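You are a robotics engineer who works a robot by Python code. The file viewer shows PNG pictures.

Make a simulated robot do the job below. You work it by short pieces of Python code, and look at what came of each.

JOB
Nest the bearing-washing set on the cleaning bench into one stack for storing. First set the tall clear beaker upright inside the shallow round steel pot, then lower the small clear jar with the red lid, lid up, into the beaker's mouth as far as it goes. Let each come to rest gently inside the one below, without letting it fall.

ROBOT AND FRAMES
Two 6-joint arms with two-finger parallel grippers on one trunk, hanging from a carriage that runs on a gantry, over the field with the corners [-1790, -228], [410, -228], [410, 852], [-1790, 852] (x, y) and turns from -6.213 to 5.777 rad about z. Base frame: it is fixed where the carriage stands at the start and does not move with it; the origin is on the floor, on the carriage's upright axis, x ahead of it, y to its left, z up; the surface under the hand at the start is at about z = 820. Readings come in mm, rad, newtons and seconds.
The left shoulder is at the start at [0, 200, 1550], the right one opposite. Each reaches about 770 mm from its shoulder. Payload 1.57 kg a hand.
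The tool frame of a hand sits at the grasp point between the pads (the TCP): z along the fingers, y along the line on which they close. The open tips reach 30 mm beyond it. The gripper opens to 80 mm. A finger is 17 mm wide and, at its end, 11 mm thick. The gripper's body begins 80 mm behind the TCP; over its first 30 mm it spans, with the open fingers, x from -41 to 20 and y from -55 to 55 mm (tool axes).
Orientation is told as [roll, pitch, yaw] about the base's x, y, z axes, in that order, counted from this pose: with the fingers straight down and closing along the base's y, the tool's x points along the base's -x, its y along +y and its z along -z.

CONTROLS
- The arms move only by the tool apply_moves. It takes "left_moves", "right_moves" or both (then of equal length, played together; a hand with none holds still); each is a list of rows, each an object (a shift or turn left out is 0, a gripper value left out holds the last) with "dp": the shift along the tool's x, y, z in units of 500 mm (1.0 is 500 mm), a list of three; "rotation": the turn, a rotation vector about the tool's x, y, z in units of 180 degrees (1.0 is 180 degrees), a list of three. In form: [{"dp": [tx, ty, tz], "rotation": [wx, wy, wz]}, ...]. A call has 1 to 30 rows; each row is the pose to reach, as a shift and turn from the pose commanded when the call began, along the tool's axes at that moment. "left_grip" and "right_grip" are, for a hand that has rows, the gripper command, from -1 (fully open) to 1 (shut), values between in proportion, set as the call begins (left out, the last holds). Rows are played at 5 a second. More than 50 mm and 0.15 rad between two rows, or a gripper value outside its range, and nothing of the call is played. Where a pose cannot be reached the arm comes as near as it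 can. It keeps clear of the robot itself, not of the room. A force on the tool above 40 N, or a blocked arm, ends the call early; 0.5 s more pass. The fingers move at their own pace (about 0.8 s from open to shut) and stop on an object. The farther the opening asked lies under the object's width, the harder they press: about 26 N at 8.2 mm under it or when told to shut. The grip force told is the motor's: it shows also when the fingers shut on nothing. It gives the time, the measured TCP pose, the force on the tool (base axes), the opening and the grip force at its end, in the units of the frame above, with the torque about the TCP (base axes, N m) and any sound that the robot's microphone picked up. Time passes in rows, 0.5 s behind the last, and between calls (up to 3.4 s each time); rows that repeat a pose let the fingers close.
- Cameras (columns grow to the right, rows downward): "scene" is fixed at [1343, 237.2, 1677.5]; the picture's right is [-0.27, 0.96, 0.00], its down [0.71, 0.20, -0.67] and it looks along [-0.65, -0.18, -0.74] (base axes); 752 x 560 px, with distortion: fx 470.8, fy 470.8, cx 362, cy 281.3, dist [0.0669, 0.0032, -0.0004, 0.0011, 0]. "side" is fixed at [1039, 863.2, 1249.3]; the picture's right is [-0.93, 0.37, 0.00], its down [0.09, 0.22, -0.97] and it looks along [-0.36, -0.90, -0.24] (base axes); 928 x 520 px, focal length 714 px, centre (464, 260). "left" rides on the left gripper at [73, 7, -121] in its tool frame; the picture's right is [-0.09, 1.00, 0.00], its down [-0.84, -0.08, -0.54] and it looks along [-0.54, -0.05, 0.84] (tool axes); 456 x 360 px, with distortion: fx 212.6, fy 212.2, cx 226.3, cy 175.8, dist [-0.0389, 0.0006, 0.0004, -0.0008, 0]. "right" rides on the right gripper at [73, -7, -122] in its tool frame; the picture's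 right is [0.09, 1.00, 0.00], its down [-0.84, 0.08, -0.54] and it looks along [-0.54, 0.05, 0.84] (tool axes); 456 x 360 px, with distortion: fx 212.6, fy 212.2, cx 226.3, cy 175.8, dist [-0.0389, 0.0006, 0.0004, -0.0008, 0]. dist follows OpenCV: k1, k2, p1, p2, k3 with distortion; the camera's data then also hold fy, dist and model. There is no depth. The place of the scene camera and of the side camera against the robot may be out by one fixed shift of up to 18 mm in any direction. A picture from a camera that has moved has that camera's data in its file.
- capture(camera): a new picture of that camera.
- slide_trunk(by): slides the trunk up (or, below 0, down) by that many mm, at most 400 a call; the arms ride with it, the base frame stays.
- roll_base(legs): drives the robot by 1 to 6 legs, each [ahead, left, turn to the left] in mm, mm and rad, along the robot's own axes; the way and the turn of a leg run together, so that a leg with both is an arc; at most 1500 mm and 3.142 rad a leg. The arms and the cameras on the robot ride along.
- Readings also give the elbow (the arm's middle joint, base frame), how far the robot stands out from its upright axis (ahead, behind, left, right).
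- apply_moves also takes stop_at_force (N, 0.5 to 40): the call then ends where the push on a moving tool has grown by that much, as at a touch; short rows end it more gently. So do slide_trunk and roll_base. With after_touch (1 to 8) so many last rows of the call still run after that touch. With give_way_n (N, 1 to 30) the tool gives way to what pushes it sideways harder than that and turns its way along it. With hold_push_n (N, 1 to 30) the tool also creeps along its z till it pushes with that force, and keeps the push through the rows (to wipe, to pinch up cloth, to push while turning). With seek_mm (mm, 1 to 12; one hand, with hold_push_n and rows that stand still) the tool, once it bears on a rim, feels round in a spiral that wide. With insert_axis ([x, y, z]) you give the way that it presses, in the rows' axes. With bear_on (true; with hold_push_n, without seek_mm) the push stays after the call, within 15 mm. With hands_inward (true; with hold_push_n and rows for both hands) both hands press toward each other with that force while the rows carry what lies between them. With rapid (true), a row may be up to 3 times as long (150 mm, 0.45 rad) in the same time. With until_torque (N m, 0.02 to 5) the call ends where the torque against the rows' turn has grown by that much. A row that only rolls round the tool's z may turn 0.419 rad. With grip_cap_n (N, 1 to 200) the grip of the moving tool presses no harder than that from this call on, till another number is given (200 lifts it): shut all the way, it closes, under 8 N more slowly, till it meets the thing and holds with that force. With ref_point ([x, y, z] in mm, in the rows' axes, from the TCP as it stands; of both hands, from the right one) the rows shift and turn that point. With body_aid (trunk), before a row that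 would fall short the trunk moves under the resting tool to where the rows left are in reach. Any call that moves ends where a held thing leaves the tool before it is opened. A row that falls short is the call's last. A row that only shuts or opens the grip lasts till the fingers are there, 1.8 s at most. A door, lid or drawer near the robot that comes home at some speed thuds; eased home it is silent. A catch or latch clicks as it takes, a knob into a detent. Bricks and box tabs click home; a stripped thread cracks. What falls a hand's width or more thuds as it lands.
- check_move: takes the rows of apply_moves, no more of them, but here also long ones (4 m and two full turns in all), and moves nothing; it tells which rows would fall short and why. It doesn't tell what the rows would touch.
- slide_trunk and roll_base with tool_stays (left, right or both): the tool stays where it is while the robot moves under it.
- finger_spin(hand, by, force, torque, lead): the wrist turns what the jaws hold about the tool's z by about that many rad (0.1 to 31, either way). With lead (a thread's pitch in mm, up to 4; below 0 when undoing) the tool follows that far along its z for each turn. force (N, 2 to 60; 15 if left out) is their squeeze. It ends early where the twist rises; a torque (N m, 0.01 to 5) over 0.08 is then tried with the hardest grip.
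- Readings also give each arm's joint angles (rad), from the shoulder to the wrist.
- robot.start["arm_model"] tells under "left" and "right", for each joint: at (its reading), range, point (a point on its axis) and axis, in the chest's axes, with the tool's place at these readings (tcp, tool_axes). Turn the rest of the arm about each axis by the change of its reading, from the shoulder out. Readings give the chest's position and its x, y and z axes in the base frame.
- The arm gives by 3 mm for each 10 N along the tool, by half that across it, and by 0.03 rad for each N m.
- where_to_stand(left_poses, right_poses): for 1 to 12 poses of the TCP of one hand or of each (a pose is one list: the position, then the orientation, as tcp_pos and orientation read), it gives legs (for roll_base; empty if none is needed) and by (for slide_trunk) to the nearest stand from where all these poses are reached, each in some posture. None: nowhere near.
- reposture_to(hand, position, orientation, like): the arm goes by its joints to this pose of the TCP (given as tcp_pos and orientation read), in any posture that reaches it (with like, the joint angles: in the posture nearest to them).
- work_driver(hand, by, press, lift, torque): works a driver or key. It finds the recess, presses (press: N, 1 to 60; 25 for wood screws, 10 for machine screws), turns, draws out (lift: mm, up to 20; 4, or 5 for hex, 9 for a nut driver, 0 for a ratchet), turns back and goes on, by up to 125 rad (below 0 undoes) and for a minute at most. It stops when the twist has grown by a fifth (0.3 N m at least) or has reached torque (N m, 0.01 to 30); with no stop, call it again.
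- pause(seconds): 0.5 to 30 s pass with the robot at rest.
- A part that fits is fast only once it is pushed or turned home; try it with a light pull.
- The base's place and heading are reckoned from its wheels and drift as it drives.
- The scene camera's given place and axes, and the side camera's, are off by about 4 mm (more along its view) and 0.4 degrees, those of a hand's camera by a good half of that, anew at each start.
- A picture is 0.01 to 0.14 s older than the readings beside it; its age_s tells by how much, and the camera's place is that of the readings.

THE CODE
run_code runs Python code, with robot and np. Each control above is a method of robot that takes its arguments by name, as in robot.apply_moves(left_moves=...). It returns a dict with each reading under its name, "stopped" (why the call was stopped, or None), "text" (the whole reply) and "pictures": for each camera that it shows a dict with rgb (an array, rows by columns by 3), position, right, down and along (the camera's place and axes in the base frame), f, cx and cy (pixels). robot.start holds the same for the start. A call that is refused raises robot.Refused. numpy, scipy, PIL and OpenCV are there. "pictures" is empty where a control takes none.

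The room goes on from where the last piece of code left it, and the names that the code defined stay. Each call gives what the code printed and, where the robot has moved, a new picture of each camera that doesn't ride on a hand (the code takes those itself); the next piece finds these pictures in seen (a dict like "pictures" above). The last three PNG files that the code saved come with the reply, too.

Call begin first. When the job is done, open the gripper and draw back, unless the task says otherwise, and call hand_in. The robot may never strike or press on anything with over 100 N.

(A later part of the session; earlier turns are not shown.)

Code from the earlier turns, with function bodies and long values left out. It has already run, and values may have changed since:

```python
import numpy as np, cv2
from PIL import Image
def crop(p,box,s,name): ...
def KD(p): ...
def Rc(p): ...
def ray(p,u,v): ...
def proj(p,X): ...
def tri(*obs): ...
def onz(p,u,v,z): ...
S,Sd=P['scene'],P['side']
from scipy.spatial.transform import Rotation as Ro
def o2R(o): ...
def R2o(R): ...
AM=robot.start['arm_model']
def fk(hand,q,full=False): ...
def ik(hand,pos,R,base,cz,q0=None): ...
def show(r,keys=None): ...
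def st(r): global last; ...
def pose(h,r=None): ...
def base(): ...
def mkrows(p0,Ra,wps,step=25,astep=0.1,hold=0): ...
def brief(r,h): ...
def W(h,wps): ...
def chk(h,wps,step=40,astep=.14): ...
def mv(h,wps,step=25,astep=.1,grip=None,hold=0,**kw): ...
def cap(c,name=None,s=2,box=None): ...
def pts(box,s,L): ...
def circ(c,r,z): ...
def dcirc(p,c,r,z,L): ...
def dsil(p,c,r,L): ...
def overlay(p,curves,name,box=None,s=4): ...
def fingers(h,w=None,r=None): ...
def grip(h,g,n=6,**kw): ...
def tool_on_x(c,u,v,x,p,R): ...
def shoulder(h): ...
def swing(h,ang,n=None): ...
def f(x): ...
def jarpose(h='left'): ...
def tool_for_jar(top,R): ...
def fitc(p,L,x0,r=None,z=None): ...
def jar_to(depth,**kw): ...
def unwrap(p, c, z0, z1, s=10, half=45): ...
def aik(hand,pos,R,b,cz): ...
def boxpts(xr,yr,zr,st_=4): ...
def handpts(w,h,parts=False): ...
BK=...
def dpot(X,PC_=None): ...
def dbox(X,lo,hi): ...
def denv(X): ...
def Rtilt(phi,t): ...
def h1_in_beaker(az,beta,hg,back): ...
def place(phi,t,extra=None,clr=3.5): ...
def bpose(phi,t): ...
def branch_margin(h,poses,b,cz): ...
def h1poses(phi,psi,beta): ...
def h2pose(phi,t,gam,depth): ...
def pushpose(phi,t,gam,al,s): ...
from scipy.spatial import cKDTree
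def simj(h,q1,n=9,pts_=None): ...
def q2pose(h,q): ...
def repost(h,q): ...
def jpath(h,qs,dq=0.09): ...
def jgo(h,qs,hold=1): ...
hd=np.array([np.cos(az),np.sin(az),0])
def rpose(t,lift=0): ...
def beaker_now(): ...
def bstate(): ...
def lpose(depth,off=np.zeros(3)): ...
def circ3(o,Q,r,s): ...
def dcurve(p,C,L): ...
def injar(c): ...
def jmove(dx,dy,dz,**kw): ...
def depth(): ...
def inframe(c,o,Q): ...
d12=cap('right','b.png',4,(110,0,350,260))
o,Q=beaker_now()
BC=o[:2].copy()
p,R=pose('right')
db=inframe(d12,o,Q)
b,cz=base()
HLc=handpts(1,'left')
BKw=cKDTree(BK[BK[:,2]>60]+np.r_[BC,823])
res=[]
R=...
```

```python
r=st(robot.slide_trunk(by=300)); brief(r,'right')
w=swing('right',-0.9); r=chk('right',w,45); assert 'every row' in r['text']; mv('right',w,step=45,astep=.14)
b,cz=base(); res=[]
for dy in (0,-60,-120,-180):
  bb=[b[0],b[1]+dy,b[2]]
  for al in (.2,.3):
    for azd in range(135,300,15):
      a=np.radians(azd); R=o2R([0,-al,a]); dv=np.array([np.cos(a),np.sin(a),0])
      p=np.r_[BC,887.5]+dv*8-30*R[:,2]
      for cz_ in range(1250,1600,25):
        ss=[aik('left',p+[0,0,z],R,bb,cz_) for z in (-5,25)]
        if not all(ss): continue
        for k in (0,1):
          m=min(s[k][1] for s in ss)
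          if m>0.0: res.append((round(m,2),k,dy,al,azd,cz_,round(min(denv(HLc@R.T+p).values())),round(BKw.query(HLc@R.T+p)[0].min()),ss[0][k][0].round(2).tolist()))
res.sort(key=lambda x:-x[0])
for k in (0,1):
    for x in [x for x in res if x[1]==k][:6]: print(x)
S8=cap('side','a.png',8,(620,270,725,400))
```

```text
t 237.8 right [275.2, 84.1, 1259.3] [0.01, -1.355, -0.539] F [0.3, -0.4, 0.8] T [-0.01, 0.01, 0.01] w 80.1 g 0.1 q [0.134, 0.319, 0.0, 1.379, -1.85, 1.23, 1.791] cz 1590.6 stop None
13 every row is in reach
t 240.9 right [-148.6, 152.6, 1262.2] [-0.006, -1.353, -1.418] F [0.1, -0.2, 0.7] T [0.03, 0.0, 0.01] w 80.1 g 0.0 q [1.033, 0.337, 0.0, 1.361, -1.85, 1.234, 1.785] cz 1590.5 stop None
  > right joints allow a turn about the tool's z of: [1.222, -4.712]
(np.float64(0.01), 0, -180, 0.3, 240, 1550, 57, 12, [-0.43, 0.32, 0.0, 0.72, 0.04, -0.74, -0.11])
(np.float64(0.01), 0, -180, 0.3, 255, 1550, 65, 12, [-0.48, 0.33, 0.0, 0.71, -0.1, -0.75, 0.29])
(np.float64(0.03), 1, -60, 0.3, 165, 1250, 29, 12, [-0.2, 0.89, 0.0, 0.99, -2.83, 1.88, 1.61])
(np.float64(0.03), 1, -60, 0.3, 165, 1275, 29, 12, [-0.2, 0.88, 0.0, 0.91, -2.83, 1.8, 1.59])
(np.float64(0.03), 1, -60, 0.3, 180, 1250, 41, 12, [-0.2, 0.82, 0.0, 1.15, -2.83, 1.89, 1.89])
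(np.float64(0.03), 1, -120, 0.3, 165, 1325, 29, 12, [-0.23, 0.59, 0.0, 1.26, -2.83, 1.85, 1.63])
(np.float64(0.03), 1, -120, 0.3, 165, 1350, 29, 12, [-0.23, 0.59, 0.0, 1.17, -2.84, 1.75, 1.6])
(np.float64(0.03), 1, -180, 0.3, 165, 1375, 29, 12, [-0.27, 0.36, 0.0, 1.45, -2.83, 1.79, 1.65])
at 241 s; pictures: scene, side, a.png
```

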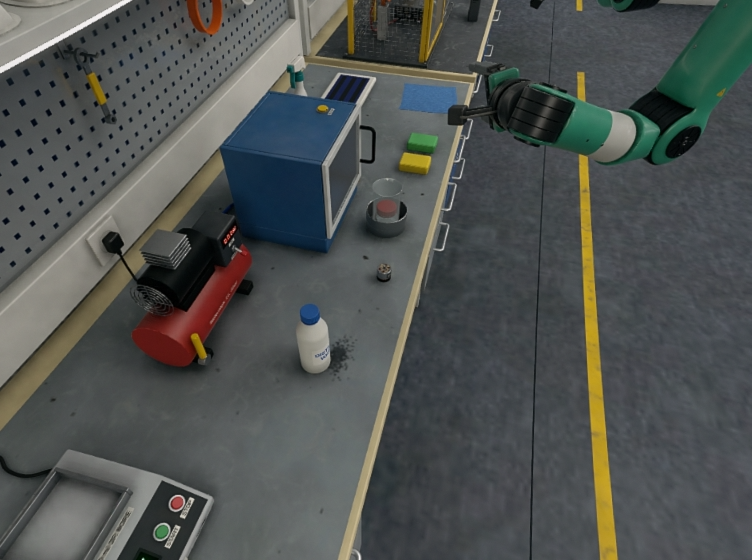

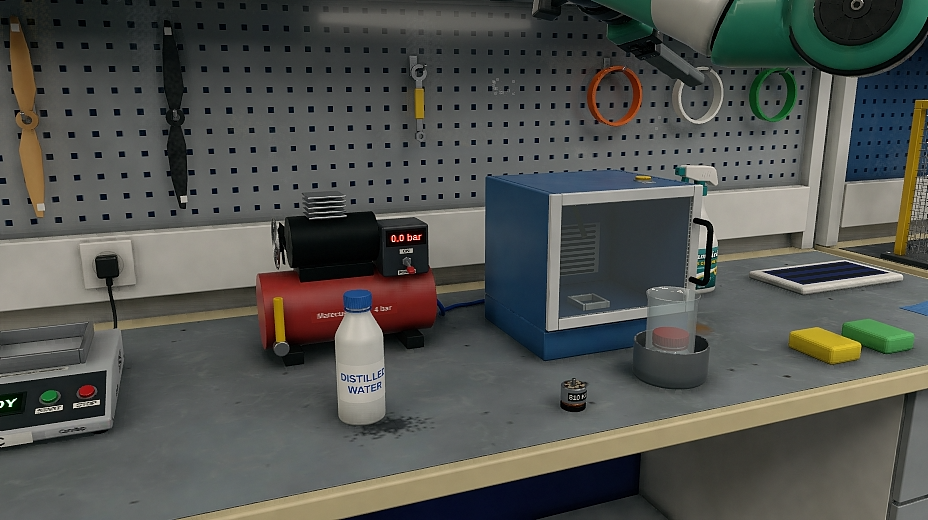

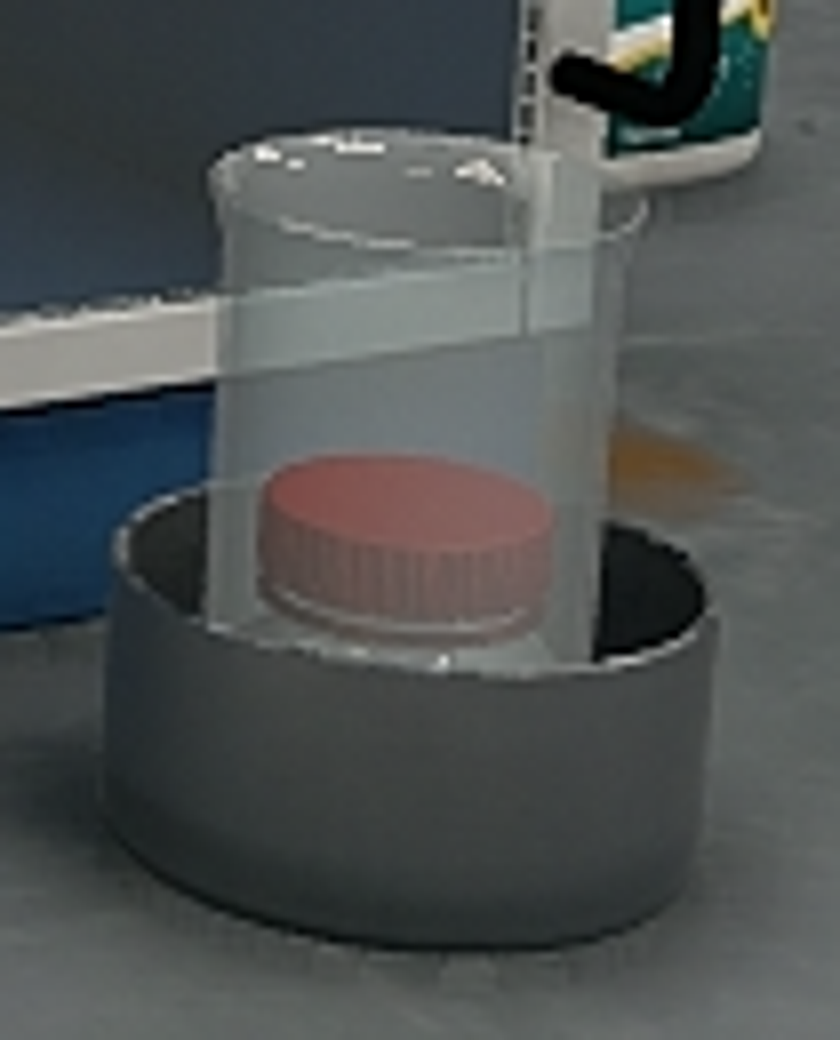

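```python
grip('left',-1,n=4)
r=st(robot.pause(seconds=3)); brief(r,'right')
S9=cap('scene');Sd9=cap('side')
print('lid top',tri((S9,350+295/8,140+527/8),(Sd9,620+407/8,270+501/8)))
print('beaker rim',tri((S9,350+300/8,140+379/8),(Sd9,620+430/8,270+192/8)))
print('pot rim',tri((S9,350+295/8,140+559/8),(Sd9,620+415/8,270+582/8)),'(start 375.8 38.1 875.5)')
for n,(A,B) in dict(a=(S,S9),b=(Sd,Sd9)).items():
    a=cv2.GaussianBlur(A['rgb'].astype(np.float32),(0,0),1);b_=cv2.GaussianBlur(B['rgb'].astype(np.float32),(0,0),1)
    b_*=np.median(a/(b_+1e-3),axis=(0,1))
    Image.fromarray(np.clip(np.abs(a-b_)*5,0,255).astype(np.uint8)).save(n+'.png')
```

```text
t 242.1 left [530.0, 216.7, 1295.9] [1.245, -0.217, 2.032] F [-0.4, 0.3, 0.6] T [-0.01, 0.02, 0.02] w 80.1 g 0.0 q [0.653, 0.182, 0.0, 1.822, -1.768, 1.923, 0.583] cz 1590.5 stop None
  > left joints allow a turn about the tool's z of: [3.491, -2.269]
t 245.1 right [-148.4, 153.1, 1262.0] [-0.009, -1.352, -1.419] F [0.1, 0.4, 0.0] T [0.01, -0.01, 0.0] w 80.1 g 0.1 q [1.033, 0.335, 0.0, 1.365, -1.852, 1.232, 1.787] cz 1590.5 stop None
lid top (array([377.5,  37.4, 889.9]), [2.3, 2.3])
beaker rim (array([377.2,  36.8, 949.5]), [2.8, 2.8])
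pot rim (array([373.9,  37.2, 873.5]), [2.2, 2.2]) (start 375.8 38.1 875.5)
at 245 s; pictures: scene, side, a.png, b.png
```

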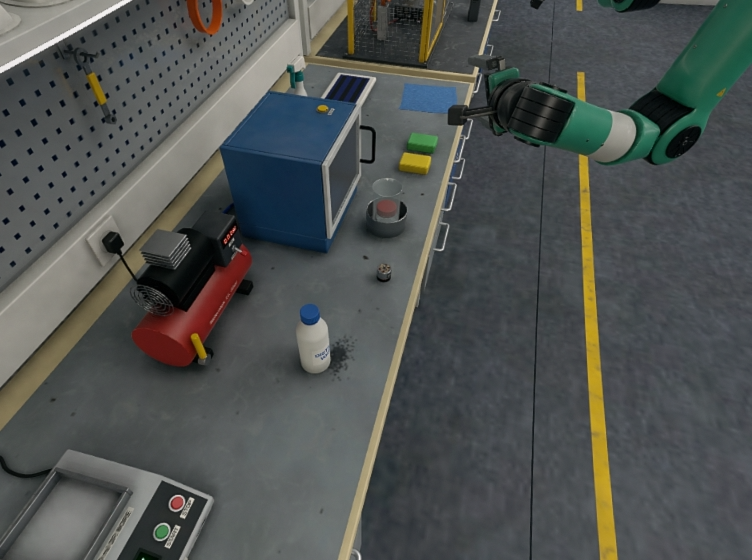

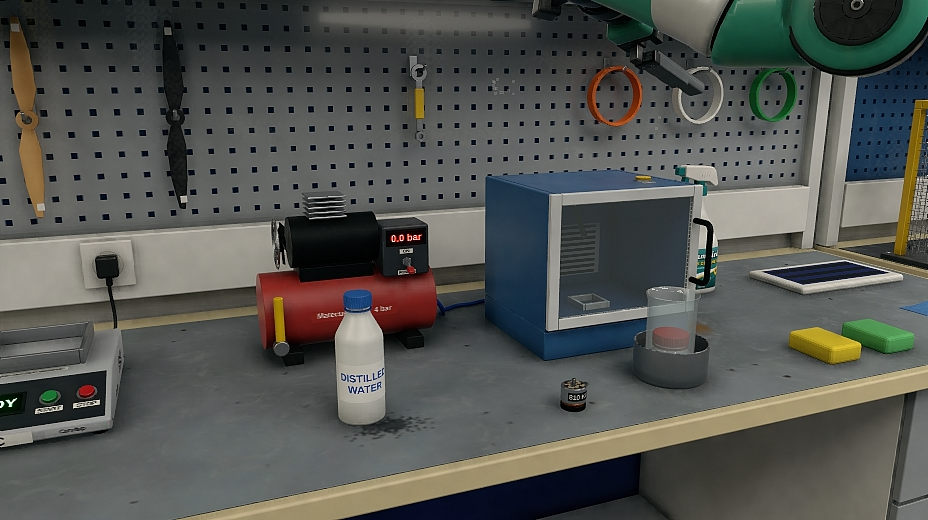

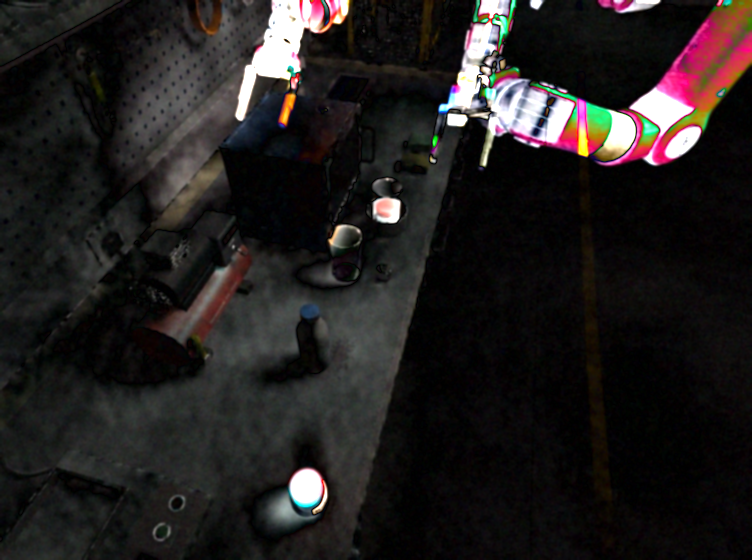

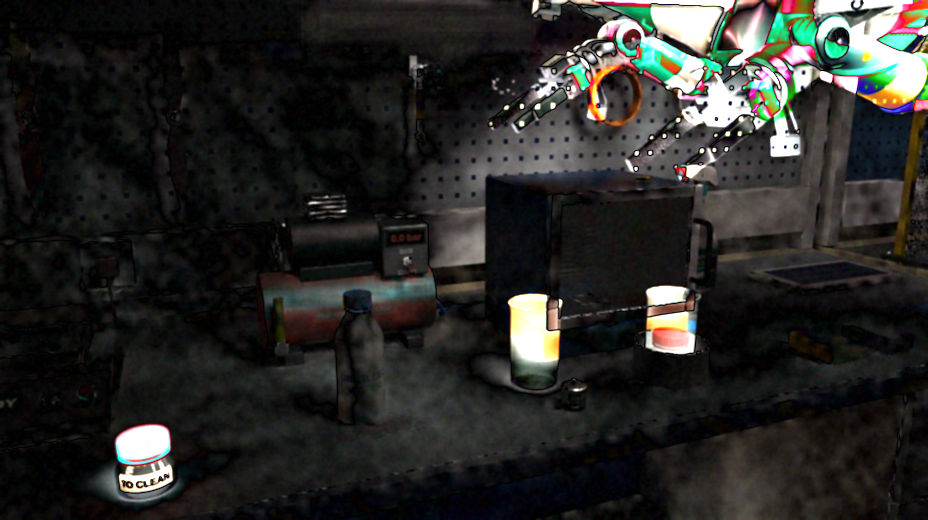

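Request:
hand_in()

```text
Handed in.
```

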